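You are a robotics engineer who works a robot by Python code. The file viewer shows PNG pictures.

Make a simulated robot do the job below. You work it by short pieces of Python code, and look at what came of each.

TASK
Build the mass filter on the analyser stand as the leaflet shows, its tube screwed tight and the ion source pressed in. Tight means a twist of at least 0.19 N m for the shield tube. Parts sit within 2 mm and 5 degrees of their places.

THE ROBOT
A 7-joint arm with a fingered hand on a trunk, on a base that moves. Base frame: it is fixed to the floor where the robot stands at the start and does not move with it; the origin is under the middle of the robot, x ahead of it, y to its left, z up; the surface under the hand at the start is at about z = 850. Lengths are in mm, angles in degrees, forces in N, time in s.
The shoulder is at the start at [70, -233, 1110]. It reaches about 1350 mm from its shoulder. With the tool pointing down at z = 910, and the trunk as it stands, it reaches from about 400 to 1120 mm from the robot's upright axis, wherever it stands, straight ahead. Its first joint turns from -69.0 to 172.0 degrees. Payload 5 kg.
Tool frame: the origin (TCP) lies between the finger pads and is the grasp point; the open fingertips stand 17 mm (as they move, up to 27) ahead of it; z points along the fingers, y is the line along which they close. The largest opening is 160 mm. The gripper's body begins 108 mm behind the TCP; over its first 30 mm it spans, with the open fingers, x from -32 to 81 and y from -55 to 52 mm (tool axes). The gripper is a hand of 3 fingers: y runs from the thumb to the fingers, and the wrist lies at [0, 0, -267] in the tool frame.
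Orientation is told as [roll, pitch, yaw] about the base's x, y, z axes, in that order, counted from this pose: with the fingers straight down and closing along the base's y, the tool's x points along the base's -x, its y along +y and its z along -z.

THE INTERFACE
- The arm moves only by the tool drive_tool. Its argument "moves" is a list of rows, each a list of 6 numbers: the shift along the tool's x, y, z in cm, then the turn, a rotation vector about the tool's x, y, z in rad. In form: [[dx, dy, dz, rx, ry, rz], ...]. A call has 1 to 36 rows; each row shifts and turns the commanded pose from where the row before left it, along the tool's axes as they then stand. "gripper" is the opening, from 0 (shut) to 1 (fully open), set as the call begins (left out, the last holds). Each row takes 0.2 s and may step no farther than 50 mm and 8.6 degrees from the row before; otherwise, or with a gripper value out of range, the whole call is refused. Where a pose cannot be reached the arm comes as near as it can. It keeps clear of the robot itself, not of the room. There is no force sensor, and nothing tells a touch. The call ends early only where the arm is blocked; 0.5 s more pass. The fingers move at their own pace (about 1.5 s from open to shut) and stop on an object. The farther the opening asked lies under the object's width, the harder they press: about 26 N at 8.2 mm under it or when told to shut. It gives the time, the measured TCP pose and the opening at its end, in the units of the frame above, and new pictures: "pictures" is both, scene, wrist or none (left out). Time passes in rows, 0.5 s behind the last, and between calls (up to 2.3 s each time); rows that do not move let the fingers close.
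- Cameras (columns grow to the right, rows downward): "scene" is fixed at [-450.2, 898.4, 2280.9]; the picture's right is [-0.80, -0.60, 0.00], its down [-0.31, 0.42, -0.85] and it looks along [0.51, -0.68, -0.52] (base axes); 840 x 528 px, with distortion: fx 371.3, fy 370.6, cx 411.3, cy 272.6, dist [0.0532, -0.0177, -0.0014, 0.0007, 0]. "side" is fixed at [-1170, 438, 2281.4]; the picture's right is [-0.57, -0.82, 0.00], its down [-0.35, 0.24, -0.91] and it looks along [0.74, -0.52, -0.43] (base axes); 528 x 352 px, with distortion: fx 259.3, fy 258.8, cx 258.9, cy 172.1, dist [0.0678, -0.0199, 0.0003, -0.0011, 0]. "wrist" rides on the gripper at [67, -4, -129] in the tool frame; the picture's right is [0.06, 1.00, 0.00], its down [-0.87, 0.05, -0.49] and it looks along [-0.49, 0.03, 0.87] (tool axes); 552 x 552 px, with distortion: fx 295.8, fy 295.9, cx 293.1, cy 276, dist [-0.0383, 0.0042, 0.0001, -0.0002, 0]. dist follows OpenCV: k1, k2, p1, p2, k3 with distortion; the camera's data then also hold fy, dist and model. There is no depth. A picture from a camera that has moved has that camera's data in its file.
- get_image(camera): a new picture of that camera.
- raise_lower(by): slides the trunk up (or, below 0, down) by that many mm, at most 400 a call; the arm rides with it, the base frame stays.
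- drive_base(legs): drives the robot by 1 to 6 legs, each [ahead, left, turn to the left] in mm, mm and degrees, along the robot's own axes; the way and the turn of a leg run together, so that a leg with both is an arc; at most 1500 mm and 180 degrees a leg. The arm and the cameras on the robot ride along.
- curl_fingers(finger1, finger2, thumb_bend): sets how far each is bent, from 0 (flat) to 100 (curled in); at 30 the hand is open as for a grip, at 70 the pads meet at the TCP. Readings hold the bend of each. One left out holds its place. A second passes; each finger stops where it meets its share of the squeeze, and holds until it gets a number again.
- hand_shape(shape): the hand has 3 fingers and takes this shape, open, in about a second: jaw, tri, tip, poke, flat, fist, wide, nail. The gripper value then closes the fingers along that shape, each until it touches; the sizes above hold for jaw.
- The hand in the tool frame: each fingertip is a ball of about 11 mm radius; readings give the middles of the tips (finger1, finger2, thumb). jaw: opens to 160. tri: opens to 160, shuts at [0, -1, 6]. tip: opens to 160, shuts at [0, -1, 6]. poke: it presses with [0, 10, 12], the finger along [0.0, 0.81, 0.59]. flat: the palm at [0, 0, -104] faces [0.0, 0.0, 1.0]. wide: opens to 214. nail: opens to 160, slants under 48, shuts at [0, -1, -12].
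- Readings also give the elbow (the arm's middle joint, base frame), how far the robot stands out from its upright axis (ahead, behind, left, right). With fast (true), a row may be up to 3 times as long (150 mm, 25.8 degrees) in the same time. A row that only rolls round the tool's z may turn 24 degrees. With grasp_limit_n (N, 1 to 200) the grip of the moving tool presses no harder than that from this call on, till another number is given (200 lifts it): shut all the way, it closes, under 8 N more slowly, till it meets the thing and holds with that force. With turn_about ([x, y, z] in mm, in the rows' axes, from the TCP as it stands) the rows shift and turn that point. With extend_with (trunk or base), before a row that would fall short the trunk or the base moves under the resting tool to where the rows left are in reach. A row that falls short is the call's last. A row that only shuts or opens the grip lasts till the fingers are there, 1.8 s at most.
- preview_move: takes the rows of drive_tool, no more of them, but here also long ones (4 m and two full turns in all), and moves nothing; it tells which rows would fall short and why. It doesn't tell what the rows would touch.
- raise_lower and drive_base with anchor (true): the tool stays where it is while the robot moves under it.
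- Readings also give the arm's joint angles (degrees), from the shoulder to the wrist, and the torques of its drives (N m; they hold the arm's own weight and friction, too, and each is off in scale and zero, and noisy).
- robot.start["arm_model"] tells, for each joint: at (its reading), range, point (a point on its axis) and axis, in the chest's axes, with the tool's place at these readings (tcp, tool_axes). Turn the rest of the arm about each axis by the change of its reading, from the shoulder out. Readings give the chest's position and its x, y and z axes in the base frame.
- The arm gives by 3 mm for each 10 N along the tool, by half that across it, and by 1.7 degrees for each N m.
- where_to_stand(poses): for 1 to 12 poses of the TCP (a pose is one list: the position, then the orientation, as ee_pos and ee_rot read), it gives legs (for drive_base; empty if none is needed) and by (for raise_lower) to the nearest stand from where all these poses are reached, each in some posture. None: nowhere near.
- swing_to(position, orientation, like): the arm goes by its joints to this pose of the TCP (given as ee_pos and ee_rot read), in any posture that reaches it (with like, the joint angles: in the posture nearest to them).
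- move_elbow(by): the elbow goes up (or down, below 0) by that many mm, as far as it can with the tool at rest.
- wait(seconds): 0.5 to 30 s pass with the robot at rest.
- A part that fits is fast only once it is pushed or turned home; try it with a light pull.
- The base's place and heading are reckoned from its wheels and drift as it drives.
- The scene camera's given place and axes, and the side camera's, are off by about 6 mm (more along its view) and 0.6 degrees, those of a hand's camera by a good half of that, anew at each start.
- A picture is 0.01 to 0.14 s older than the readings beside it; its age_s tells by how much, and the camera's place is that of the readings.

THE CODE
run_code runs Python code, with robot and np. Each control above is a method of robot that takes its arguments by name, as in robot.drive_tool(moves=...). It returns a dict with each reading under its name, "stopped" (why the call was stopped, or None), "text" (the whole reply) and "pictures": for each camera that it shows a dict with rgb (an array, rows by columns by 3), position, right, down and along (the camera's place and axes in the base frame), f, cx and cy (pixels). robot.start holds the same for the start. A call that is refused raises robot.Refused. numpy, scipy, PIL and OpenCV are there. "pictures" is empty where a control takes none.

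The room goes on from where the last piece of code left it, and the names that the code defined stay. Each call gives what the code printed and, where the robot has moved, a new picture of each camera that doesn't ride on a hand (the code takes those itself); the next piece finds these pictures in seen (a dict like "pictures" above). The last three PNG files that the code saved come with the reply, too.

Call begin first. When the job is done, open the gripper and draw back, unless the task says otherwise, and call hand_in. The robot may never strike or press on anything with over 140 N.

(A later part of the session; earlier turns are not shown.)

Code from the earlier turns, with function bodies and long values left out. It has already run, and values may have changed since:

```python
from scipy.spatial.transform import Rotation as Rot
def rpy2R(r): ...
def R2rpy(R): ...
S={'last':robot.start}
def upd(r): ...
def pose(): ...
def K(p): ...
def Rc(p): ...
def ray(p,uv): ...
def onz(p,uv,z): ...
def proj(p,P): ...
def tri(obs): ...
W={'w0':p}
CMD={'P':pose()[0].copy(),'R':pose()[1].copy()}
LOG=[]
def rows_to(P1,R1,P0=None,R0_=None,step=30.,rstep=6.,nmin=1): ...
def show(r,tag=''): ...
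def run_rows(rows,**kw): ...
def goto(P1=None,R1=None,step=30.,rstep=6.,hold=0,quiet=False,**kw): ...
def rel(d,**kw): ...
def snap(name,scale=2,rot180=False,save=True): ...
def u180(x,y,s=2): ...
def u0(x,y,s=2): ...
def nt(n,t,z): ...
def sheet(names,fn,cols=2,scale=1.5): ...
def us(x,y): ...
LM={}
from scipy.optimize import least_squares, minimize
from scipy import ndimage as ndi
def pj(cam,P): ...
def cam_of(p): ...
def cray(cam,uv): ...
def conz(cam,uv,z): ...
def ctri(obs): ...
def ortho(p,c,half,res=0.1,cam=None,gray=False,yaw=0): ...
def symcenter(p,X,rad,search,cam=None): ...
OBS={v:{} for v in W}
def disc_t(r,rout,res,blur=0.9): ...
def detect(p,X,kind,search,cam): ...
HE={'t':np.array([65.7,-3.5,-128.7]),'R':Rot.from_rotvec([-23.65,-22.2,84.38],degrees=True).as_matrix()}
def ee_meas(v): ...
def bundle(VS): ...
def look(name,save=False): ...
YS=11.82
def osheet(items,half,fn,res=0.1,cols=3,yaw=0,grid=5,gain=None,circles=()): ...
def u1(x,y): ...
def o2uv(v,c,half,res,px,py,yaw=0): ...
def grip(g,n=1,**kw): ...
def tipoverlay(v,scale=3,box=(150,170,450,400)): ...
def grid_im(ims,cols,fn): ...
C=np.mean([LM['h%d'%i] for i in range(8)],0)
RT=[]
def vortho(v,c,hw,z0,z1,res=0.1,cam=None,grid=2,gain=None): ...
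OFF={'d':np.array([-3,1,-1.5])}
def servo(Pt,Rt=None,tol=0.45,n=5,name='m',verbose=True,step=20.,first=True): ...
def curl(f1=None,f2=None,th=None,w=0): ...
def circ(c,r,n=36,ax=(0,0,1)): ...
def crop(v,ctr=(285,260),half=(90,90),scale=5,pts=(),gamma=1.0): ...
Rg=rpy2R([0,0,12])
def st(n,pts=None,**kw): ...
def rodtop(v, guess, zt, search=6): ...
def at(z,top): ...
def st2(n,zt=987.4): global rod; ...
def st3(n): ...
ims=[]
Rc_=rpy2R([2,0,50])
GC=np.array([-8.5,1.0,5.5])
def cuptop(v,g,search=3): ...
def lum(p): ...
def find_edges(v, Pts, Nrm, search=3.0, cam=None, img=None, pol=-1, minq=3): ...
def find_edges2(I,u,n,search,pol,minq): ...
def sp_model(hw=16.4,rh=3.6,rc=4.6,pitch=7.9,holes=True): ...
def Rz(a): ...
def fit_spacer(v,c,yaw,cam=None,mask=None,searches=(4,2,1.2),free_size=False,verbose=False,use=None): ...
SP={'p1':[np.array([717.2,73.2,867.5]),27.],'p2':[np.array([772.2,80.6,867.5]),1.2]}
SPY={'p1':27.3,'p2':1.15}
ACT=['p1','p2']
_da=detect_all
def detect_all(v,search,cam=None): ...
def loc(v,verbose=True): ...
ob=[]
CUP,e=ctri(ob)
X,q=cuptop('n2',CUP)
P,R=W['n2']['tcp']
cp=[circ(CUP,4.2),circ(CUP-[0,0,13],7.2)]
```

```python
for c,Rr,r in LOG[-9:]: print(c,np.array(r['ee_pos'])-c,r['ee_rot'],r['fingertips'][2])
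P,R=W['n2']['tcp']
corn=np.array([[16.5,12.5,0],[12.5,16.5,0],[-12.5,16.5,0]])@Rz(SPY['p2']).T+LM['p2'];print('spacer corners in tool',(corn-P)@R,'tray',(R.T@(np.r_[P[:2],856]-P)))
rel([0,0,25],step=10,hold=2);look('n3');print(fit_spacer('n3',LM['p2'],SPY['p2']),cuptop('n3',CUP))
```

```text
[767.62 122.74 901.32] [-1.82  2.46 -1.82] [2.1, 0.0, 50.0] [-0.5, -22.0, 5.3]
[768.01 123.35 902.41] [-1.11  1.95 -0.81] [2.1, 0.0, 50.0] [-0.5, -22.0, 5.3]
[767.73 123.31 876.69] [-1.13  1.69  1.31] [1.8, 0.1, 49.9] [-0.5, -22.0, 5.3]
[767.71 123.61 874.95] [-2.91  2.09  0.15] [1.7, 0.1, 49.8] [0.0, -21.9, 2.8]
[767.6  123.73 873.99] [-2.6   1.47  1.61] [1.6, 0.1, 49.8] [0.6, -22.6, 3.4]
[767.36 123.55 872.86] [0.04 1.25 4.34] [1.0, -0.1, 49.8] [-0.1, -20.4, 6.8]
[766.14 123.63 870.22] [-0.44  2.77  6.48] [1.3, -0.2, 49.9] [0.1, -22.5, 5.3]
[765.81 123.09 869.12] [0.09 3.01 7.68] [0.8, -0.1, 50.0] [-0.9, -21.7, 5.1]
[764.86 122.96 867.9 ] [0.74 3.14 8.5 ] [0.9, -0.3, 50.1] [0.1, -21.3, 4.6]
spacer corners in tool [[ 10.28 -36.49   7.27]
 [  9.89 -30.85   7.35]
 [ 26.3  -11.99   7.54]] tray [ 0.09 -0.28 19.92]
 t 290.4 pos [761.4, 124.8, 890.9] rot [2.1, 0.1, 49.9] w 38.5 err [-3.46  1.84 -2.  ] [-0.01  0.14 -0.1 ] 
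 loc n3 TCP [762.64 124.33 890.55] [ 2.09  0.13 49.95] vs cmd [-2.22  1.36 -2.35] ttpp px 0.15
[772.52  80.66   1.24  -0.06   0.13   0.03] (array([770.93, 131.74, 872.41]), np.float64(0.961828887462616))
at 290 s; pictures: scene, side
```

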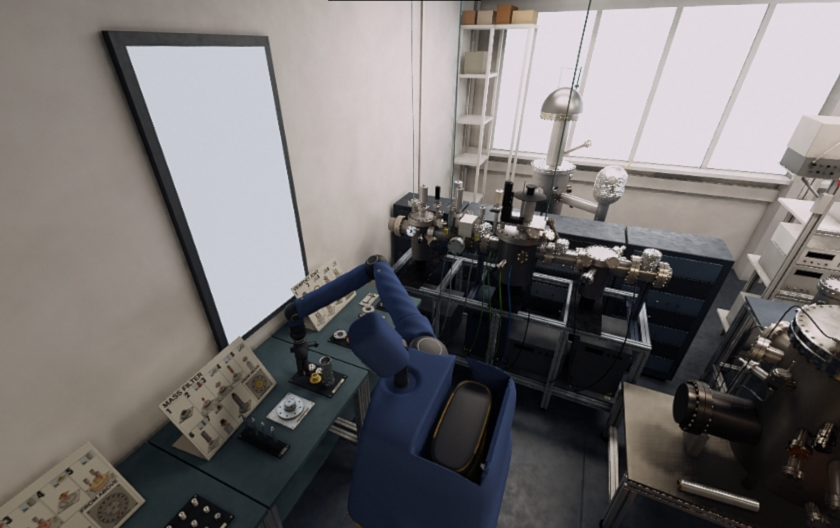

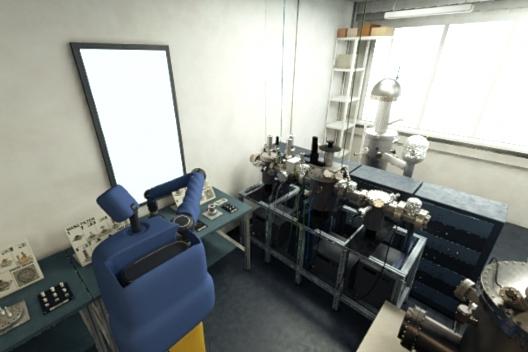

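```python
def servo(Pt,Rt=None,tol=0.45,n=5,name='m',verbose=True,step=20.,first=True,guard=3.0):
    Pt=np.array(Pt,float)
    if Rt is not None and np.shape(Rt)==(3,): Rt=rpy2R(Rt)
    off0=OFF['d'].copy()
    if first: goto(Pt-OFF['d'],Rt,quiet=True,hold=2,step=step)
    for i in range(n):
        snap(name,save=False);P,R=loc(name,False);e=Pt-P;off=P-CMD['P']
        if guard and np.abs(off-off0).max()>guard: print('GUARD: offset',off,'was',off0);break
        OFF['d']=0.6*OFF['d']+0.4*off
        if np.abs(e).max()<tol or i==n-1: break
        goto(CMD['P']+e*0.85,quiet=True,hold=1)
    if verbose: print('servo',name,i,'err',-e,'rpy',R2rpy(R),'off',off,''.join(k[0] for k in OBS[name]))
    return P,R
OFF['d']=np.array([-2.,1.8,-1.5])
rel([0,0,35]);curl(65,65,65)
Rc_=rpy2R([2,0,85]);CUP=np.array([770.95,131.8,872.4])
servo(np.r_[CUP[:2],920]-Rc_@GC,Rc_,name='n1',tol=1)
servo(np.r_[CUP[:2],885]-Rc_@GC,Rc_,name='n1',tol=0.7);print(cuptop('n1',CUP))
servo(np.r_[CUP[:2],CUP[2]-3.0]-Rc_@GC,Rc_,name='n2',tol=0.35,step=6,n=6);X,q=cuptop('n2',CUP);P,R=W['n2']['tcp'];print(X,q,R.T@(X-P))
cp=[circ(CUP,4.2),circ(CUP-[0,0,13],7.2)]
grid_im([crop('n1',pts=cp,scale=3,half=(120,100)),crop('n2',pts=cp,scale=3,half=(120,100))],2,'t.png')
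```

```text
t 291.2 pos [762.4, 125.2, 926.2] rot [1.9, -0.1, 49.9] w 38.5 err [-2.46  2.24 -1.7 ] [ 0.01 -0.14 -0.1 ] 
curl (65, 65, 65) [65.0, 65.0, 65.0] [[15.1, 21.0, 5.8], [-14.1, 21.1, 5.8], [0.0, -22.6, 5.3]] 
servo n1 0 err [ 0.86 -0.16 -0.86] rpy [ 1.86  0.14 84.93] off [-1.14  1.64 -2.36] hhttp
servo n1 1 err [-0.37 -0.42 -0.05] rpy [ 1.86  0.19 84.92] off [-1.37  2.21 -1.79] httrp
(array([771.07, 131.8 , 872.4 ]), np.float64(0.9024227261543274))
GUARD: offset [-0.16  0.69  1.57] was [-1.36  2.18 -1.79]
servo n2 1 err [ 0.74 -0.41  2.13] rpy [ 1.48  0.22 84.78] off [-0.16  0.69  1.57] ttp
[771.02 131.72 872.4 ] 0.8993982672691345 [-8.78  1.8   4.6 ]
at 298 s; pictures: scene, side, t.png
```

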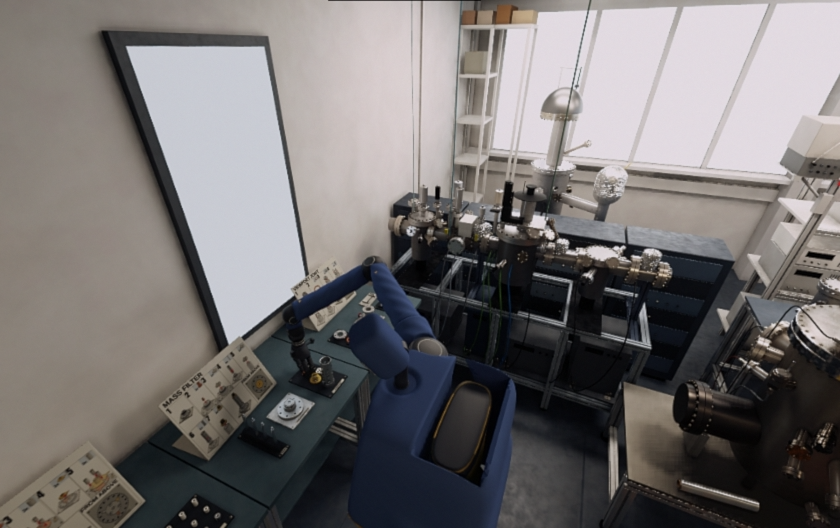

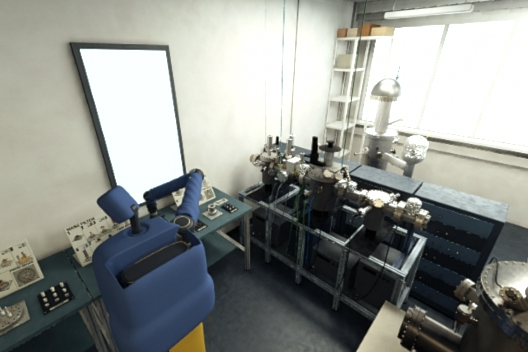

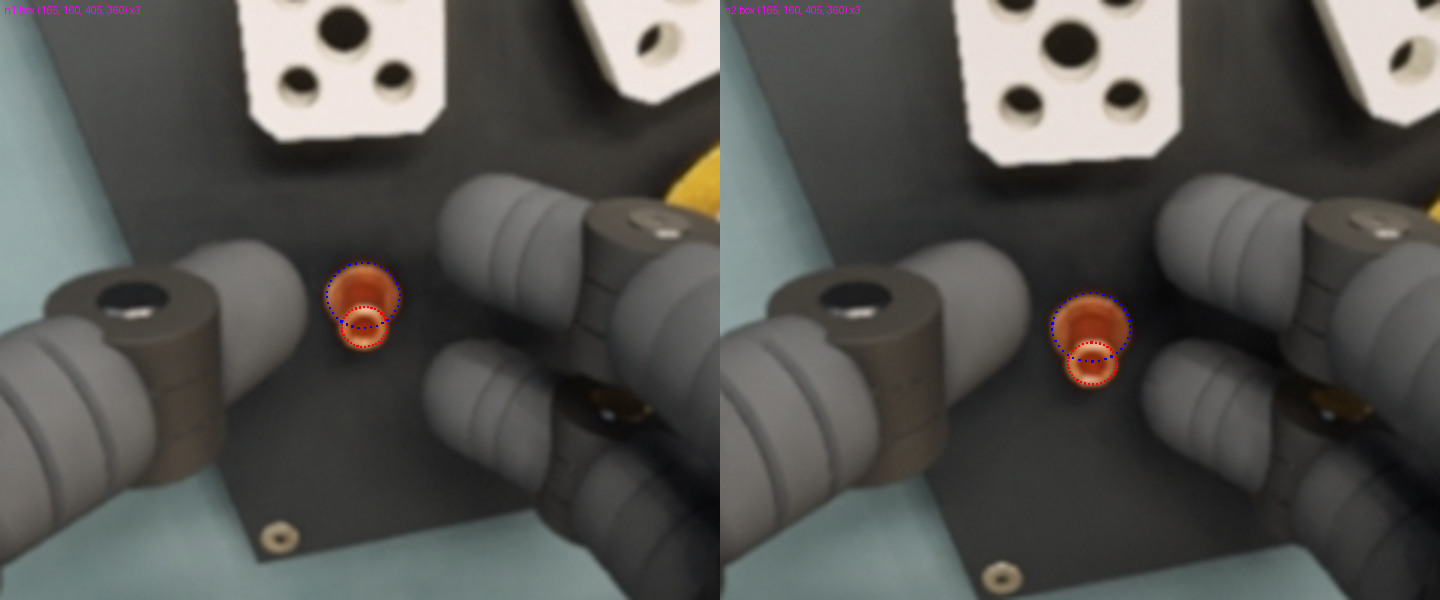

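```python
rel([0,0,30],step=10);rel([0,0,150]);goto([620,400,1060],[0,0,12]);OFF['d']=np.array([-3.5,1.3,-2.])
curl(40,40,69)
rod=RT[1]+[0.9,0.7,0];rod0=rod.copy();PR={}
def probe(side,x,zt,ystart,ymax=14):
    # move until the pin (upright at rod0) is pushed about 2 mm; give the pin's axis in the tool frame
    servo(rod0-Rg@[x,ystart,zt],Rg,name='k0',tol=0.7,verbose=False,step=8)
    for k in range(int(ymax/1.5)):
        rel(Rg@[0,1.5*side,0],quiet=True,hold=1);snap('k0',save=False);P,R=loc('k0',False);q=rodtop('k0',rod0,987.4,6);mv=(R.T@(q-rod0))
        if mv[1]*side>1.2:break
    t=R.T@(q-P);ft=np.array(S['last']['fingertips'][2 if side>0 else 1])
    print('x',x,'zt',zt,'pin',t,'moved',mv[:2],'surface y rel. tip centre',round((t[1]-side*3.4-ft[1])*side,1),'z rel',round(t[2]-ft[2],1))
    rel(Rg@[0,-(ymax/2)*side,0],quiet=True,hold=1,step=2)
servo(rod0-Rg@[-8.5,6,35],Rg,name='k0',tol=1);rod0=rodtop('k0',rod0,987.4,6);print(rod0-RT[1])
for zt,y0 in((3,5),(7,4),(10,4),(13,3),(16,2),(18.5,0)):
    probe(1,-8.5,zt,y0)
    snap('k0',save=False);loc('k0',False);rod0=rodtop('k0',rod0,987.4,6)
```

```text
t 298.9 pos [769.4, 125.7, 904.3] rot [1.9, 0.2, 85.0] w 30.5 err [-2.9   3.58 -1.12] [-0.21 -0.08  0.  ] 
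 t 300.4 pos [771.3, 124.2, 1052.7] rot [1.9, 0.1, 85.0] w 30.5 err [-1.    2.08 -2.72] [-0.11 -0.09  0.  ] 
 t 303.4 pos [616.4, 403.6, 1058.7] rot [0.0, -0.1, 11.9] w 30.5 err [-3.6  3.6 -1.3] [ 0.02 -0.1  -0.1 ] 
curl (40, 40, 69) [49.0, 49.0, 69.0] [[14.9, 51.9, 10.7], [-14.7, 52.4, 10.3], [0.7, -15.3, 4.2]] 
servo k0 1 err [ 0.83  0.44 -0.01] rpy [ 0.34 -0.03 12.04] off [-2.25  3.03 -0.35] hhhhhhhtrrrr
[ 0.7   0.7  -0.03]
x -8.5 zt 3 pin [-8.36  0.66  3.15] moved [0.04 2.67] surface y rel. tip centre 12.6 z rel -1.0
x -8.5 zt 7 pin [-8.31 -0.85  6.99] moved [0.06 1.65] surface y rel. tip centre 11.0 z rel 2.8
x -8.5 zt 10 pin [-8.94 -1.21  9.8 ] moved [-0.71  1.89] surface y rel. tip centre 10.7 z rel 5.6
x -8.5 zt 13 pin [-9.19 -1.38 11.48] moved [-1.1  1.3] surface y rel. tip centre 10.5 z rel 7.3
x -8.5 zt 16 pin [-8.14 -0.71 15.86] moved [-0.19  1.39] surface y rel. tip centre 11.2 z rel 11.7
x -8.5 zt 18.5 pin [-8.66 -1.   17.81] moved [-0.02  1.53] surface y rel. tip centre 10.9 z rel 13.6
at 333 s; pictures: scene, side
```

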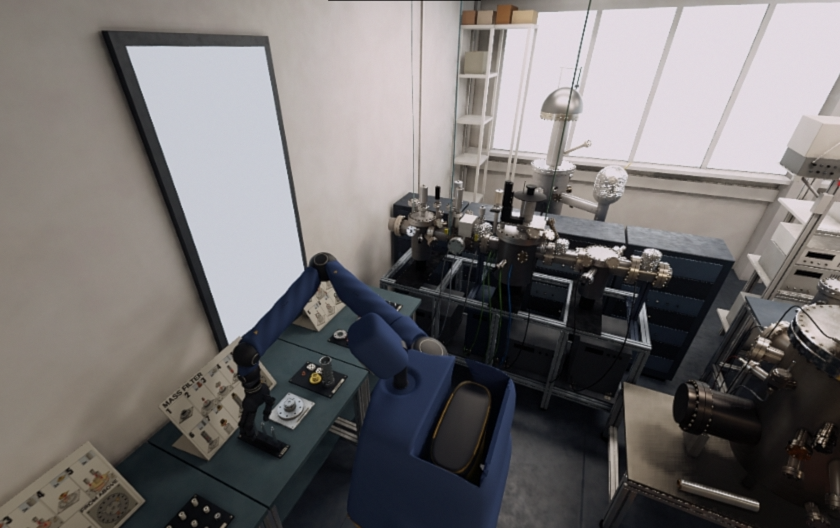

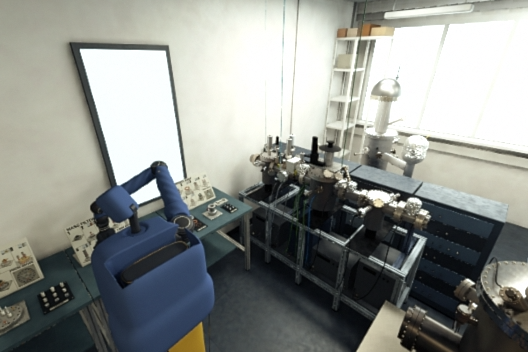

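```python
def probe2(side,x,zt,ystart,nst=6):
    global rod0
    servo(rod0-Rg@[x,ystart,zt],Rg,name='k0',tol=0.6,verbose=False,step=8);rod0=rodtop('k0',rod0,987.4,6)
    out=[]
    for k in range(nst):
        rel(Rg@[0,1.5*side,0],quiet=True,hold=3);snap('k0',save=False);P,R=loc('k0',False);q=rodtop('k0',rod0,987.4,6);mv=(R.T@(q-rod0));t=R.T@(q-P)
        out.append('(%.1f %.1f %.1f | %.1f %.1f)'%(*t,*mv[:2]))
        if mv[1]*side>3:break
    print('x',x,'zt',zt,' '.join(out))
    ims.append(crop('k0',ctr=(280,260),half=(45,45),scale=4,pts=[circ(q,3.4)],gamma=.7))
    rel(Rg@[0,-7*side,0],quiet=True,hold=3,step=2);snap('k0',save=False);loc('k0',False);rod0=rodtop('k0',rod0,987.4,6);print('   lean',rod0-RT[1])
ims=[];print(rod0-RT[1])
probe2(1,-8.5,18,3);probe2(1,-8.5,8,4)
grid_im(ims,4,'t.png')
```

```text
[ 0.5   0.3  -0.03]
x -8.5 zt 18 (-8.7 2.1 18.4 | 0.0 0.0) (-8.8 0.5 18.1 | 0.1 0.0) (-8.9 -0.3 17.8 | 0.0 0.7) (-4.1 0.3 18.4 | 3.9 3.0) (-3.7 -0.0 18.1 | 5.4 4.0)
   lean [ 0.7   0.3  -0.03]
x -8.5 zt 8 (-8.3 2.0 8.2 | 0.2 -0.2) (-7.9 0.8 7.7 | 0.2 -0.2) (-8.6 -0.8 8.0 | -0.3 0.6) (-8.6 -0.9 8.5 | -1.2 2.2) (-8.7 -0.9 9.0 | -0.8 3.2)
   lean [ 0.8   0.8  -0.03]
at 348 s; pictures: scene, side, t.png
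```

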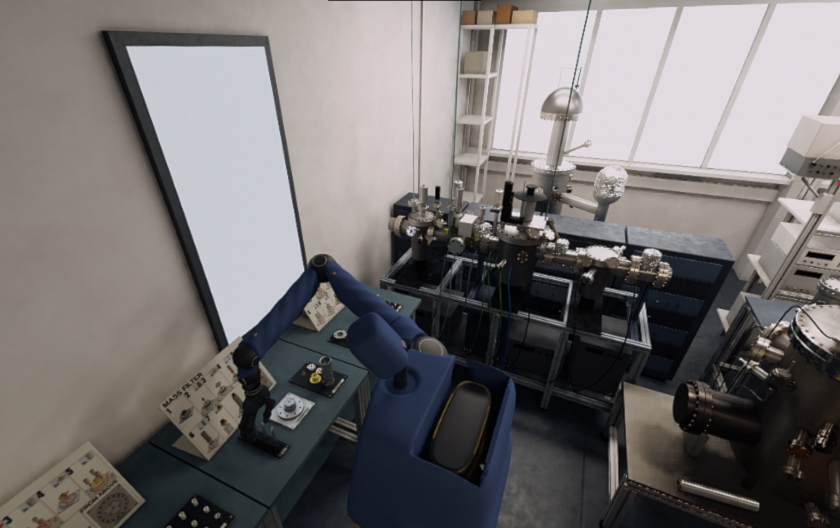

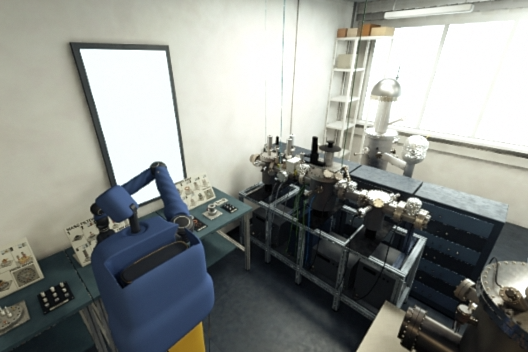

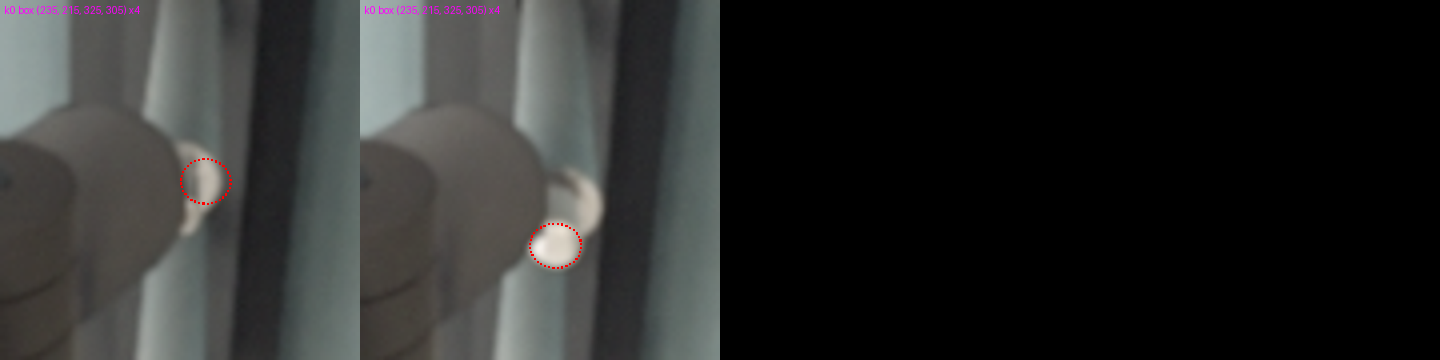

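```python
ims=[]
for zt,y0 in((6,4),(10,3),(13,2),(16,0),(18.5,-2)): probe2(1,8.5,zt,y0,nst=7)
rel([0,0,20],quiet=True);curl(40,69,50);curl(40,69,50)
for zt,y0 in((3,-4),(7,-3),(10,-2),(13,0),(16,2)): probe2(-1,-8.5,zt,y0,nst=7)
rel([0,0,30],quiet=True)
grid_im(ims,5,'t.png')
```

```text
x 8.5 zt 6 (9.0 1.8 6.2 | 0.3 0.2) (8.8 0.0 6.2 | 0.1 0.0) (9.4 -1.1 5.7 | 0.2 -0.1) (9.8 -1.7 6.6 | 0.2 0.2) (10.0 -3.1 6.4 | 0.6 0.5) (10.6 -3.6 7.1 | 1.3 1.5) (12.2 -5.3 6.6 | 2.5 2.0)
   lean [ 0.3   0.3  -0.03]
x 8.5 zt 10 (8.1 1.4 10.1 | 0.0 -0.2) (8.7 0.5 9.9 | 0.1 0.1) (9.8 -1.5 10.4 | 0.3 -0.0) (8.9 -2.8 10.1 | -0.3 0.1) (10.1 -3.9 10.7 | 1.4 0.6) (10.3 -4.2 10.2 | 1.1 1.5) (11.7 -4.1 10.0 | 2.7 3.3)
   lean [ 1.2   0.6  -0.03]
x 8.5 zt 13 (9.7 -0.2 12.3 | -0.2 -0.0) (9.4 -1.5 11.9 | 0.0 -0.1) (9.5 -3.0 11.8 | 0.2 0.1) (9.5 -3.8 11.5 | 0.7 0.9) (10.0 -4.5 11.5 | 1.0 0.8) (11.9 -4.9 11.0 | 2.8 2.0) (12.0 -6.3 12.1 | 3.2 2.3)
   lean [ 0.7   0.7  -0.03]
x 8.5 zt 16 (9.2 -2.1 15.7 | 0.1 0.0) (9.0 -3.6 15.3 | 0.2 0.0) (9.1 -5.5 15.0 | 0.2 -0.2) (9.4 -7.0 14.8 | 0.6 -0.2) (9.7 -8.5 15.7 | 0.4 0.1) (10.6 -9.9 15.2 | 1.3 0.3) (10.9 -10.1 14.8 | 1.7 1.3)
   lean [-0.6  -0.9  -0.03]
x 8.5 zt 18.5 (7.7 -3.4 18.3 | -0.1 0.1) (7.9 -4.2 18.2 | 0.0 0.0) (7.7 -6.6 17.9 | -0.2 -0.2) (7.9 -7.9 18.2 | 0.3 -0.1) (8.1 -9.1 18.0 | 0.6 0.2) (8.7 -10.9 18.6 | 0.7 -0.1) (9.0 -13.2 18.1 | 1.0 -0.7)
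   lean [ 0.1  -0.4  -0.03]
curl (40, 69, 50) [40.0, 54.0, 56.0] [[14.4, 70.6, 5.9], [-14.9, 40.8, 9.1], [-0.4, -43.2, 6.9]] 
curl (40, 69, 50) [40.0, 68.0, 50.0] [[14.4, 70.6, 5.9], [-15.1, 15.8, 7.0], [0.1, -52.1, 5.2]] 
x -8.5 zt 3 (-7.6 -3.3 2.9 | 0.0 -0.1) (-8.3 -1.4 2.7 | 0.0 -0.1) (-8.1 -0.6 2.6 | 0.0 -0.7) (-7.7 -0.3 2.4 | 0.4 -1.7) (-7.0 -0.5 1.9 | 1.9 -3.9)
   lean [-0.5  -4.1  -0.03]
x -8.5 zt 7 (-8.2 -2.5 6.7 | -0.0 0.1) (-8.1 -1.1 6.7 | 0.0 0.0) (-8.6 0.7 6.2 | 0.1 -0.1) (-7.9 1.4 7.0 | 0.4 -0.9) (-7.4 2.0 6.7 | 0.8 -2.1) (-7.4 1.9 6.5 | 1.3 -3.2)
   lean [-1.4  -7.8  -0.03]
x -8.5 zt 10 (-8.3 -0.1 9.7 | 0.2 0.2) (-8.2 1.1 9.5 | 0.3 0.2) (-7.7 2.0 10.6 | 0.5 -0.3) (-6.9 3.7 10.1 | 1.3 -0.8) (-6.8 4.9 10.3 | 1.8 -1.2) (-6.3 5.5 10.4 | 1.7 -1.4) (-6.0 7.0 11.5 | 1.9 -1.4)
   lean [-4.1  -7.   -0.03]
x -8.5 zt 13 (-9.0 1.6 12.6 | -0.1 -0.2) (-9.2 2.3 12.6 | 0.0 -0.2) (-9.1 3.1 13.1 | -0.3 -1.6) (-9.6 4.4 13.1 | -0.6 -1.4) (-9.8 4.3 13.0 | -0.8 -2.7) (-9.9 5.4 13.2 | -0.5 -2.9) (-9.7 6.4 13.6 | -0.2 -3.2)
   lean [-1.7  -8.2  -0.03]
x -8.5 zt 16 (-8.0 4.1 15.7 | 0.0 0.0) (-8.2 5.4 16.2 | 0.2 0.0) (-8.0 6.7 16.1 | 0.2 -0.1) (-7.7 7.9 15.9 | 0.2 -0.4) (-8.0 8.5 16.6 | 0.2 -0.6) (-7.8 9.3 17.4 | 0.6 -0.7) (-6.5 15.1 16.5 | 1.6 2.1)
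   lean [-4.8  -5.7  -0.03]
at 450 s; pictures: scene, side, t.png
```

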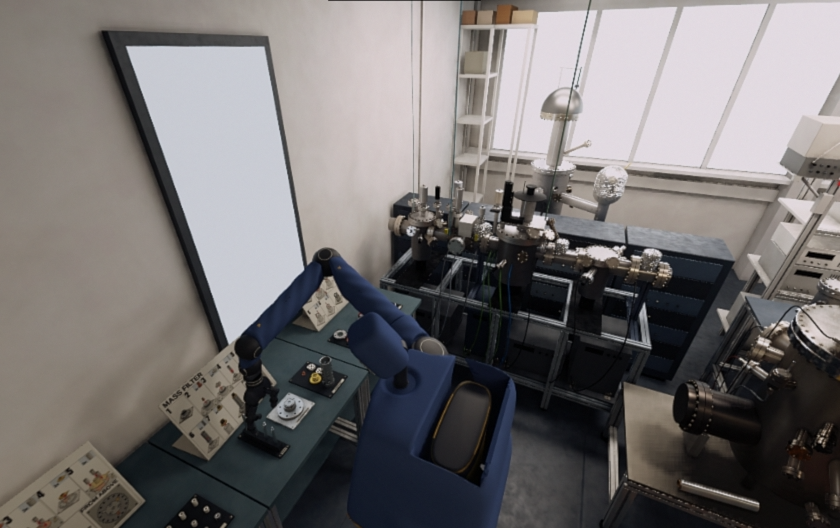

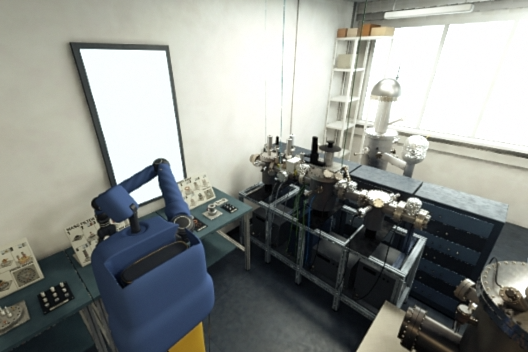

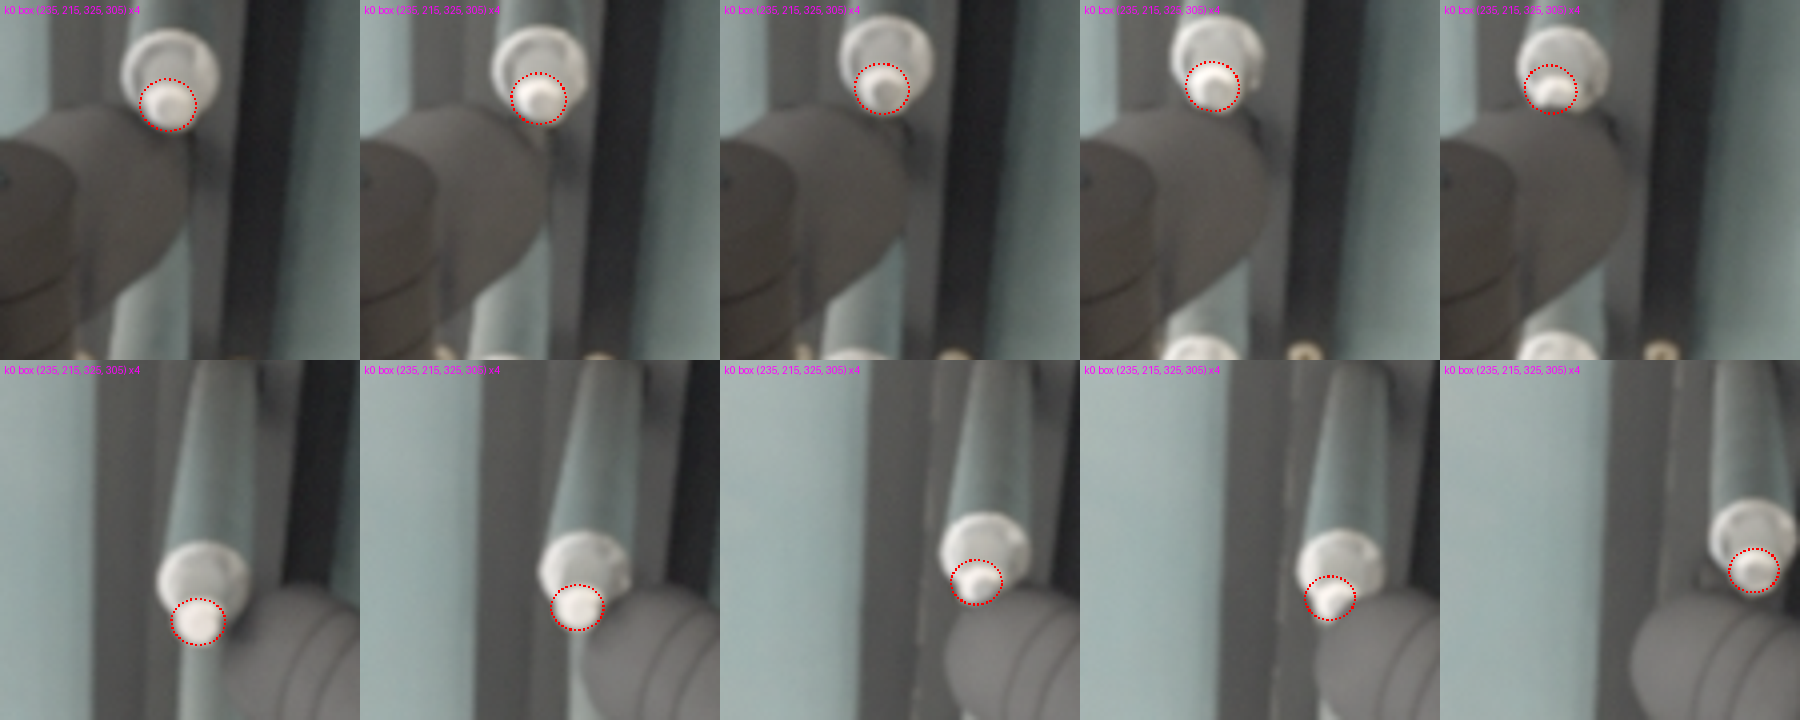

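```python
rel([0,0,50],quiet=True);goto([700,250,1060],[0,0,50]);curl(65,65,65);curl(65,65,65)
OFF['d']=np.array([-1.4,2.2,-1.8]);GC=np.array([-8.8,0.,5.0]);Rc_=rpy2R([1,0,85])
goto(np.r_[CUP[:2],1050]-Rc_@GC,Rc_)
servo(np.r_[CUP[:2],890]-Rc_@GC,Rc_,name='n1',tol=0.7);print(cuptop('n1',CUP))
servo(CUP+[0,0,2]-Rc_@GC,Rc_,name='n2',tol=0.6,step=6,n=3)
servo(CUP-Rc_@GC,Rc_,name='n2',tol=0.33,step=6,n=8);X,q=cuptop('n2',CUP);P,R=W['n2']['tcp'];print(X,q,R.T@(X-P))
ims=[]
def stc(n):
    snap(n,save=False);P,R=loc(n,False);X,q=cuptop(n,CUP);print('  cup top',X-CUP,round(q,2),R.T@(X-P));ims.append(crop(n,ctr=(288,272),half=(40,40),scale=5,pts=cp,gamma=.8))
r=run_rows([[0.]*6],grasp_limit_n=10);stc('a')
curl(None,67.5,67.5);stc('b')
curl(None,68.5,68.3);stc('c')
grid_im(ims,4,'t.png')
```

```text
t 452.9 pos [697.5, 254.4, 1059.1] rot [0.4, 0.0, 50.0] w 108.3 err [-2.5  4.4 -0.9] [0.26 0.31 0.  ] 
curl (65, 65, 65) [56.0, 65.0, 64.0] [[15.3, 37.2, 7.1], [-14.7, 19.6, 5.8], [-0.2, -22.7, 4.9]] 
curl (65, 65, 65) [65.0, 65.0, 65.0] [[15.0, 20.5, 7.3], [-14.7, 19.6, 5.8], [-0.6, -22.7, 5.1]] 
 t 456.9 pos [769.2, 126.3, 1052.5] rot [1.0, 0.0, 85.2] w 30.9 err [-1.07  3.27 -2.5 ] [0.  0.  0.2] 
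servo n1 1 err [-0.13 -0.17  0.02] rpy [ 0.74  0.14 85.14] off [-2.    3.03 -2.22] hhttp
(array([771.09, 131.94, 872.4 ]), np.float64(0.899579644203186))
servo n2 1 err [-0.31 -0.01 -0.01] rpy [ 0.76  0.14 85.06] off [-1.59  3.56 -1.75] ttp
servo n2 7 err [-0.11 -0.18  0.72] rpy [ 0.74  0.14 85.03] off [-1.32  2.28 -0.82] tp
[771.07 131.99 872.4 ] 0.9187625646591187 [-9.2  -0.18  5.69]
  cup top [0.07 0.16 0.  ] 0.93 [-9.21 -0.16  5.71]
curl (None, 67.5, 67.5) [65.0, 67.0, 66.0] [[15.0, 20.5, 7.3], [-14.9, 15.6, 5.9], [-0.1, -18.6, 5.2]] 
  cup top [0.1  0.08 0.  ] 0.9 [-9.02 -0.18  5.25]
curl (None, 68.5, 68.3) [65.0, 68.0, 67.0] [[15.0, 20.5, 7.3], [-15.4, 13.6, 5.7], [-0.1, -15.5, 5.1]] 
  cup top [ 0.1  -0.01  0.  ] 0.9 [-8.92 -0.21  5.27]
at 468 s; pictures: scene, side, t.png
```

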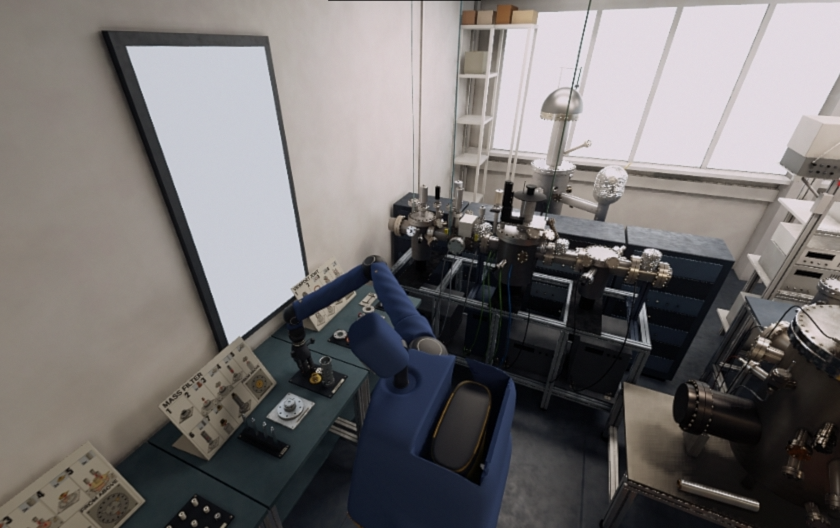

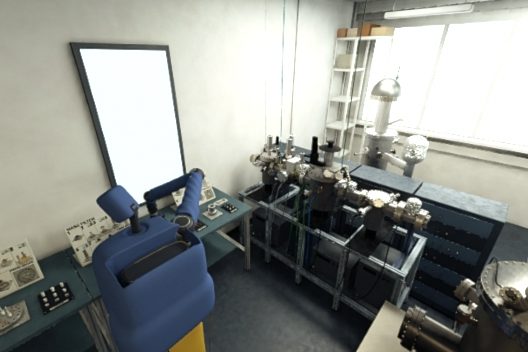

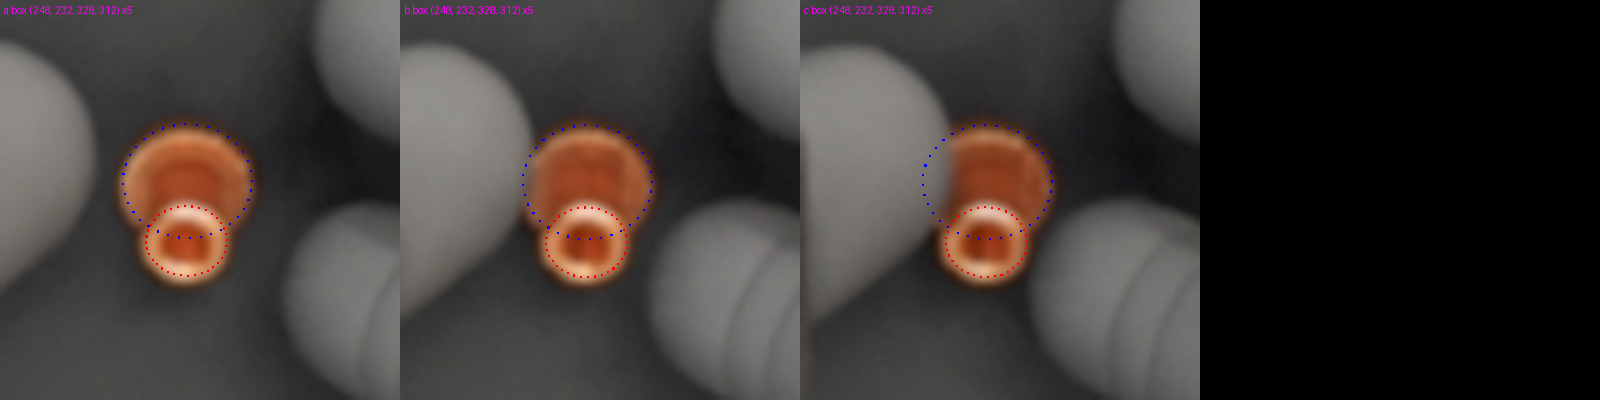

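```python
ims=[]
curl(None,69.2,68.9);stc('a')
curl(None,69.9,69.4);stc('b')
curl(None,71,69.8);stc('c')
curl(None,72.5,70.0);stc('d')
grid_im(ims,4,'t.png')
```

```text
curl (None, 69.2, 68.9) [65.0, 69.0, 67.0] [[15.0, 20.5, 7.3], [-15.0, 13.1, 5.5], [-0.1, -15.5, 5.1]] 
  cup top [ 0.12 -0.    0.  ] 0.89 [-8.95 -0.23  5.33]
curl (None, 69.9, 69.4) [65.0, 69.0, 68.0] [[15.0, 20.5, 7.3], [-15.0, 13.1, 5.5], [0.0, -14.1, 4.6]] 
  cup top [0.11 0.25 0.  ] 0.84 [-9.29 -0.14  5.71]
curl (None, 71, 69.8) [65.0, 71.0, 70.0] [[15.0, 20.5, 7.3], [-15.2, 8.4, 4.9], [-0.2, -13.9, 6.3]] 
  cup top [2.35 0.24 0.  ] 0.91 [-9.37 -2.41  5.77]
curl (None, 72.5, 70.0) [65.0, 70.0, 70.0] [[15.0, 20.5, 7.3], [-15.4, 9.6, 5.1], [0.2, -10.9, 5.3]] 
  cup top [-0.56  0.33  0.  ] 0.96 [-9.21  0.46  5.28]
at 472 s; pictures: scene, side, t.png
```

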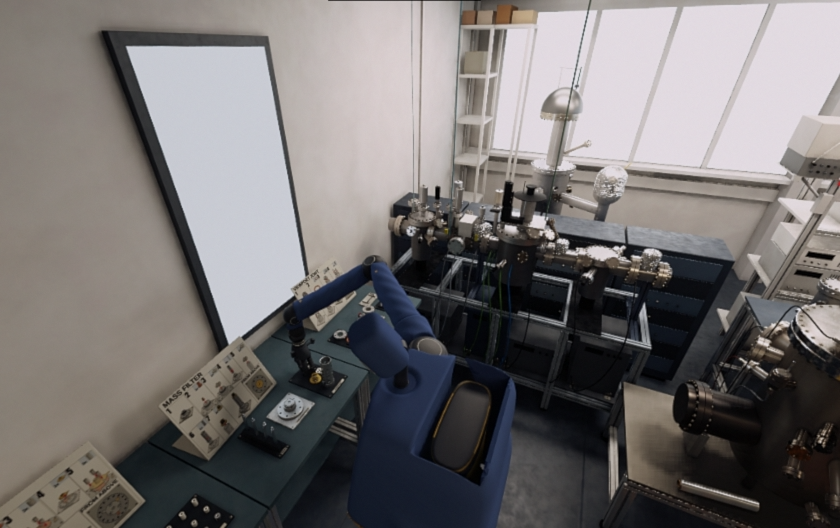

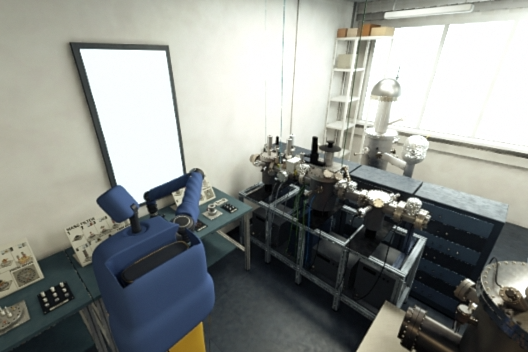

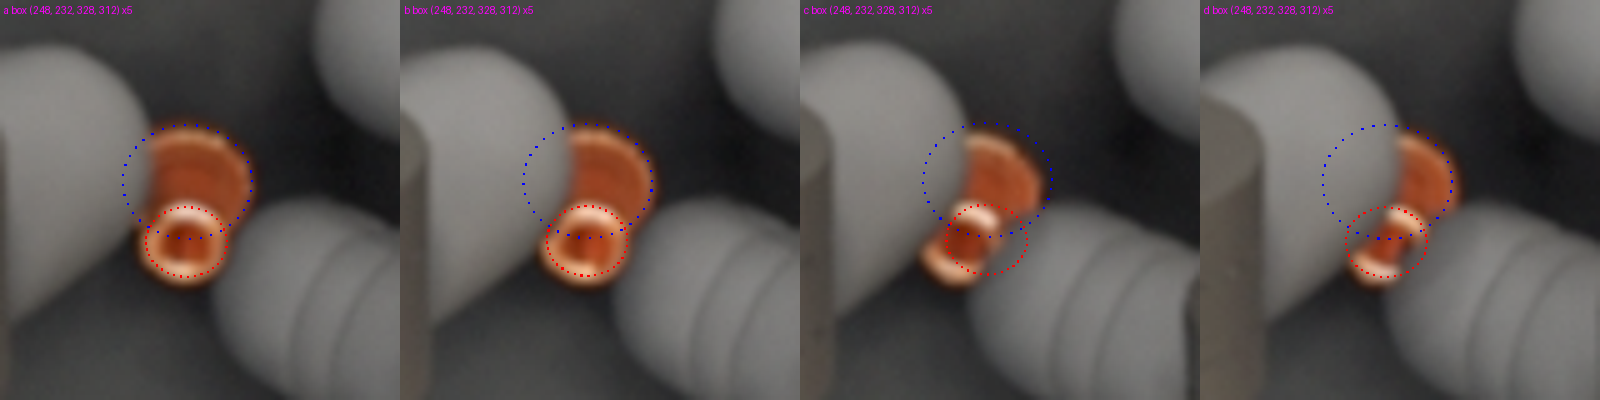

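```python
ims=[]
def sth(n,ctr=(288,272),half=(40,40),scale=5,pts=()):
    snap(n,save=False);P,R=loc(n,False);ims.append(crop(n,ctr=ctr,half=half,scale=scale,pts=[P+q@R.T for q in pts],gamma=.8));return P,R
P,R=W['d']['tcp'];cpt=[(q-P)@R for q in cp]
rel([0,0,3],hold=1);sth('a',pts=cpt)
rel([0,0,5],hold=1);sth('b',pts=cpt)
rel([0,0,20],step=8,hold=1);sth('c',pts=cpt);print(S['last']['fingertips'])
grid_im(ims,4,'t.png')
```

```text
t 472.4 pos [767.6, 123.4, 881.1] rot [0.7, 0.1, 84.9] w 20.1 err [-3.89  2.83 -0.84] [-0.13 -0.29 -0.1 ] 
 t 473.2 pos [769.6, 122.3, 886.1] rot [0.7, 0.1, 84.9] w 20.1 err [-1.89  1.73 -0.84] [-0.13 -0.29 -0.1 ] 
 t 474.2 pos [768.3, 123.1, 907.4] rot [0.7, 0.1, 84.9] w 20.1 err [-3.19  2.53  0.46] [-0.13 -0.29 -0.1 ] 
[[15.0, 20.5, 7.3], [-15.4, 9.6, 5.1], [0.2, -10.9, 5.3]]
at 474 s; pictures: scene, side, t.png
```

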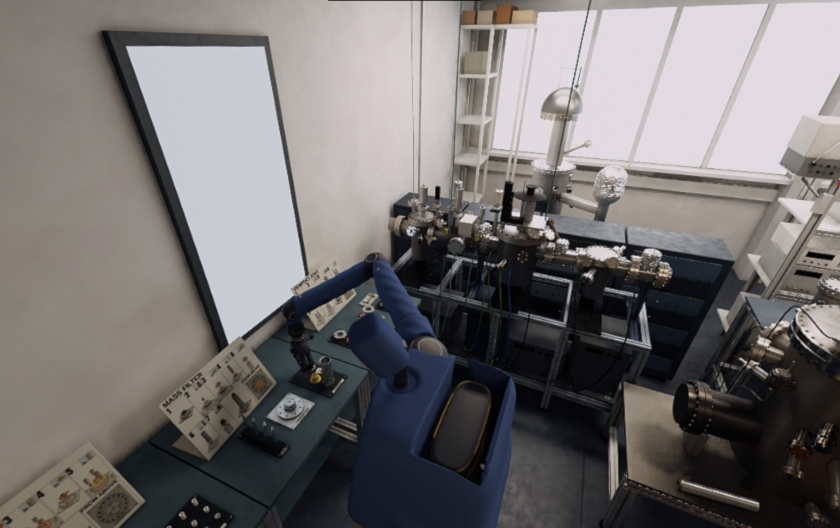

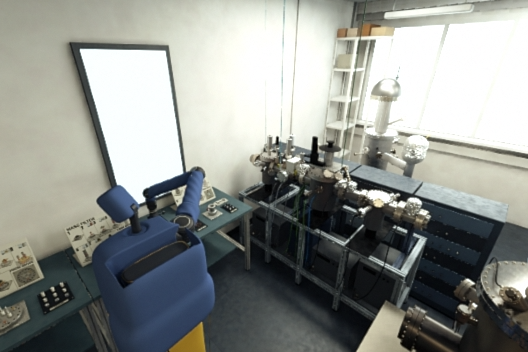

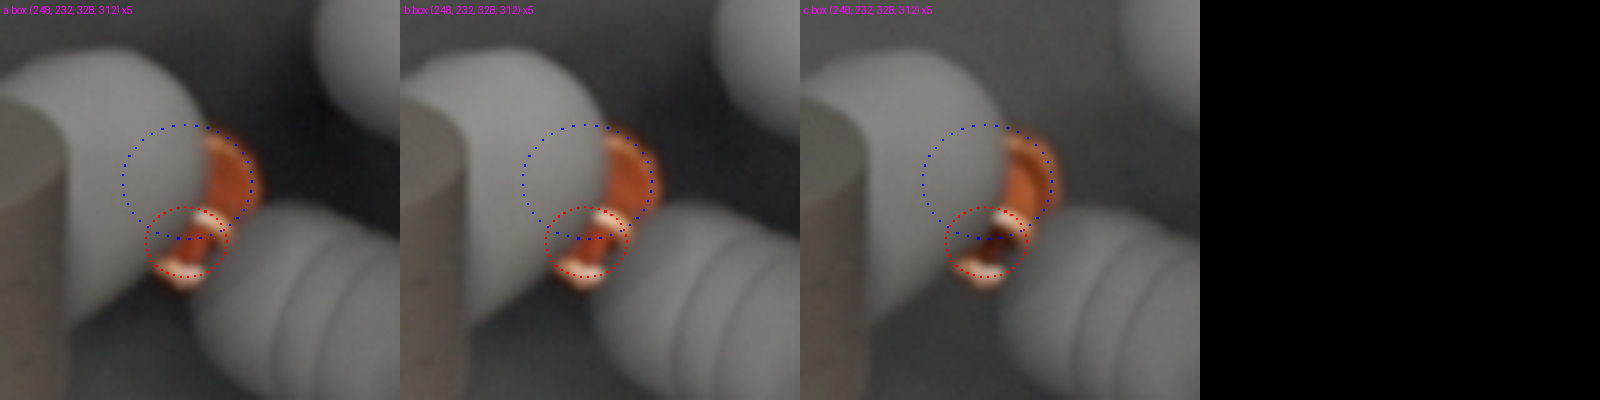

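```python
TCAM=(HE['t'],HE['R'])
def orange(p): a=p['rgb'].astype(np.float32);return a[...,0]-a[...,2]
def fit_circle(v,c,r,angs,cam,img=None,pol=-1,free_r=True,searches=(3,1.5),ax=None,minq=3,verbose=True):
    x=np.array([c[0],c[1],r],float);th=np.radians(angs);N=np.c_[np.cos(th),np.sin(th),0*th]
    pts=lambda x:np.array([x[0],x[1],c[2]])+x[2]*N
    for s in searches:
        q,n,ok,b=find_edges(v,pts(x),N,s,cam,img,pol,minq)
        o=least_squares(lambda x:np.r_[((pj(cam,pts(x))-q)*n).sum(1)[ok]/.15,(x[2]-r)/(2 if free_r else .005)],x,loss='cauchy');x=o.x
    if verbose:print(v,'circle',x,'z',round(c[2],1),'n',ok.sum(),'/',len(ok),'px',np.round(np.median(np.abs(o.fun[:-1]))*.15,2))
    return x
P,R=W['n2']['tcp'];zt=(R.T@(CUP-P))[2];print('top in tool',R.T@(np.array([771.07,131.95,872.4])-P))
for dz in(11,12,13): x0=fit_circle('n2',[-9.2,0,zt+dz],7.1,np.arange(-110,111,10),TCAM,orange(W['n2']))
xa=fit_circle('n2',[-9.2,0,zt+12],7.1,np.arange(-110,111,10),TCAM,orange(W['n2']))
fit_circle('n2',[-9.2,0,zt+12],xa[2],np.arange(30,111,8),TCAM,orange(W['n2']),free_r=False)
fit_circle('c',[-9.2,0.8,zt+12],xa[2],np.arange(30,111,8),TCAM,orange(W['c']),free_r=False)
rel([0,0,70],step=15);goto([690,300,980],[0.3,0,88],step=15)
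Rs=rpy2R([0.6,0,88]);CH=np.array([-9.3,0.65,21.3])
servo(np.r_[C[:2],930]-Rs@CH,Rs,name='p0',tol=0.6,step=12)
osheet([(v,[C[0],C[1],907.7]) for v in('p0','c0','c1','c2','d0','f0')],14,'t.png',res=0.06,yaw=YS,gain='auto',circles=(7.5,8.5),grid=2)
sheet(['p0'],'sh1.png',cols=1,scale=2)
```

```text
top in tool [-9.16 -0.19  5.69]
n2 circle [-8.67 -0.33  7.26] z 16.7 n 23 / 23 px 0.1
n2 circle [-9.19 -0.33  7.3 ] z 17.7 n 23 / 23 px 0.09
n2 circle [-9.74 -0.33  7.35] z 18.7 n 23 / 23 px 0.08
n2 circle [-9.19 -0.33  7.3 ] z 17.7 n 23 / 23 px 0.09
n2 circle [-9.04 -0.34  7.3 ] z 17.7 n 11 / 11 px 0.05
c circle [-8.72  0.45  7.3 ] z 17.7 n 11 / 11 px 0.1
 t 475.7 pos [769.0, 124.5, 977.4] rot [0.7, 0.1, 84.9] w 20.1 err [-2.49  3.93  0.46] [-0.13 -0.29 -0.1 ] 
 t 478.9 pos [687.3, 302.9, 977.8] rot [0.2, -0.3, 87.9] w 20.1 err [-2.7  2.9 -2.2] [ 0.3  -0.11 -0.1 ] 
servo p0 1 err [ 0.2   0.01 -0.02] rpy [ 0.57  0.04 87.92] off [-1.72  2.36 -1.18] hhhhtr
at 481 s; pictures: scene, side, t.png, sh1.png
```

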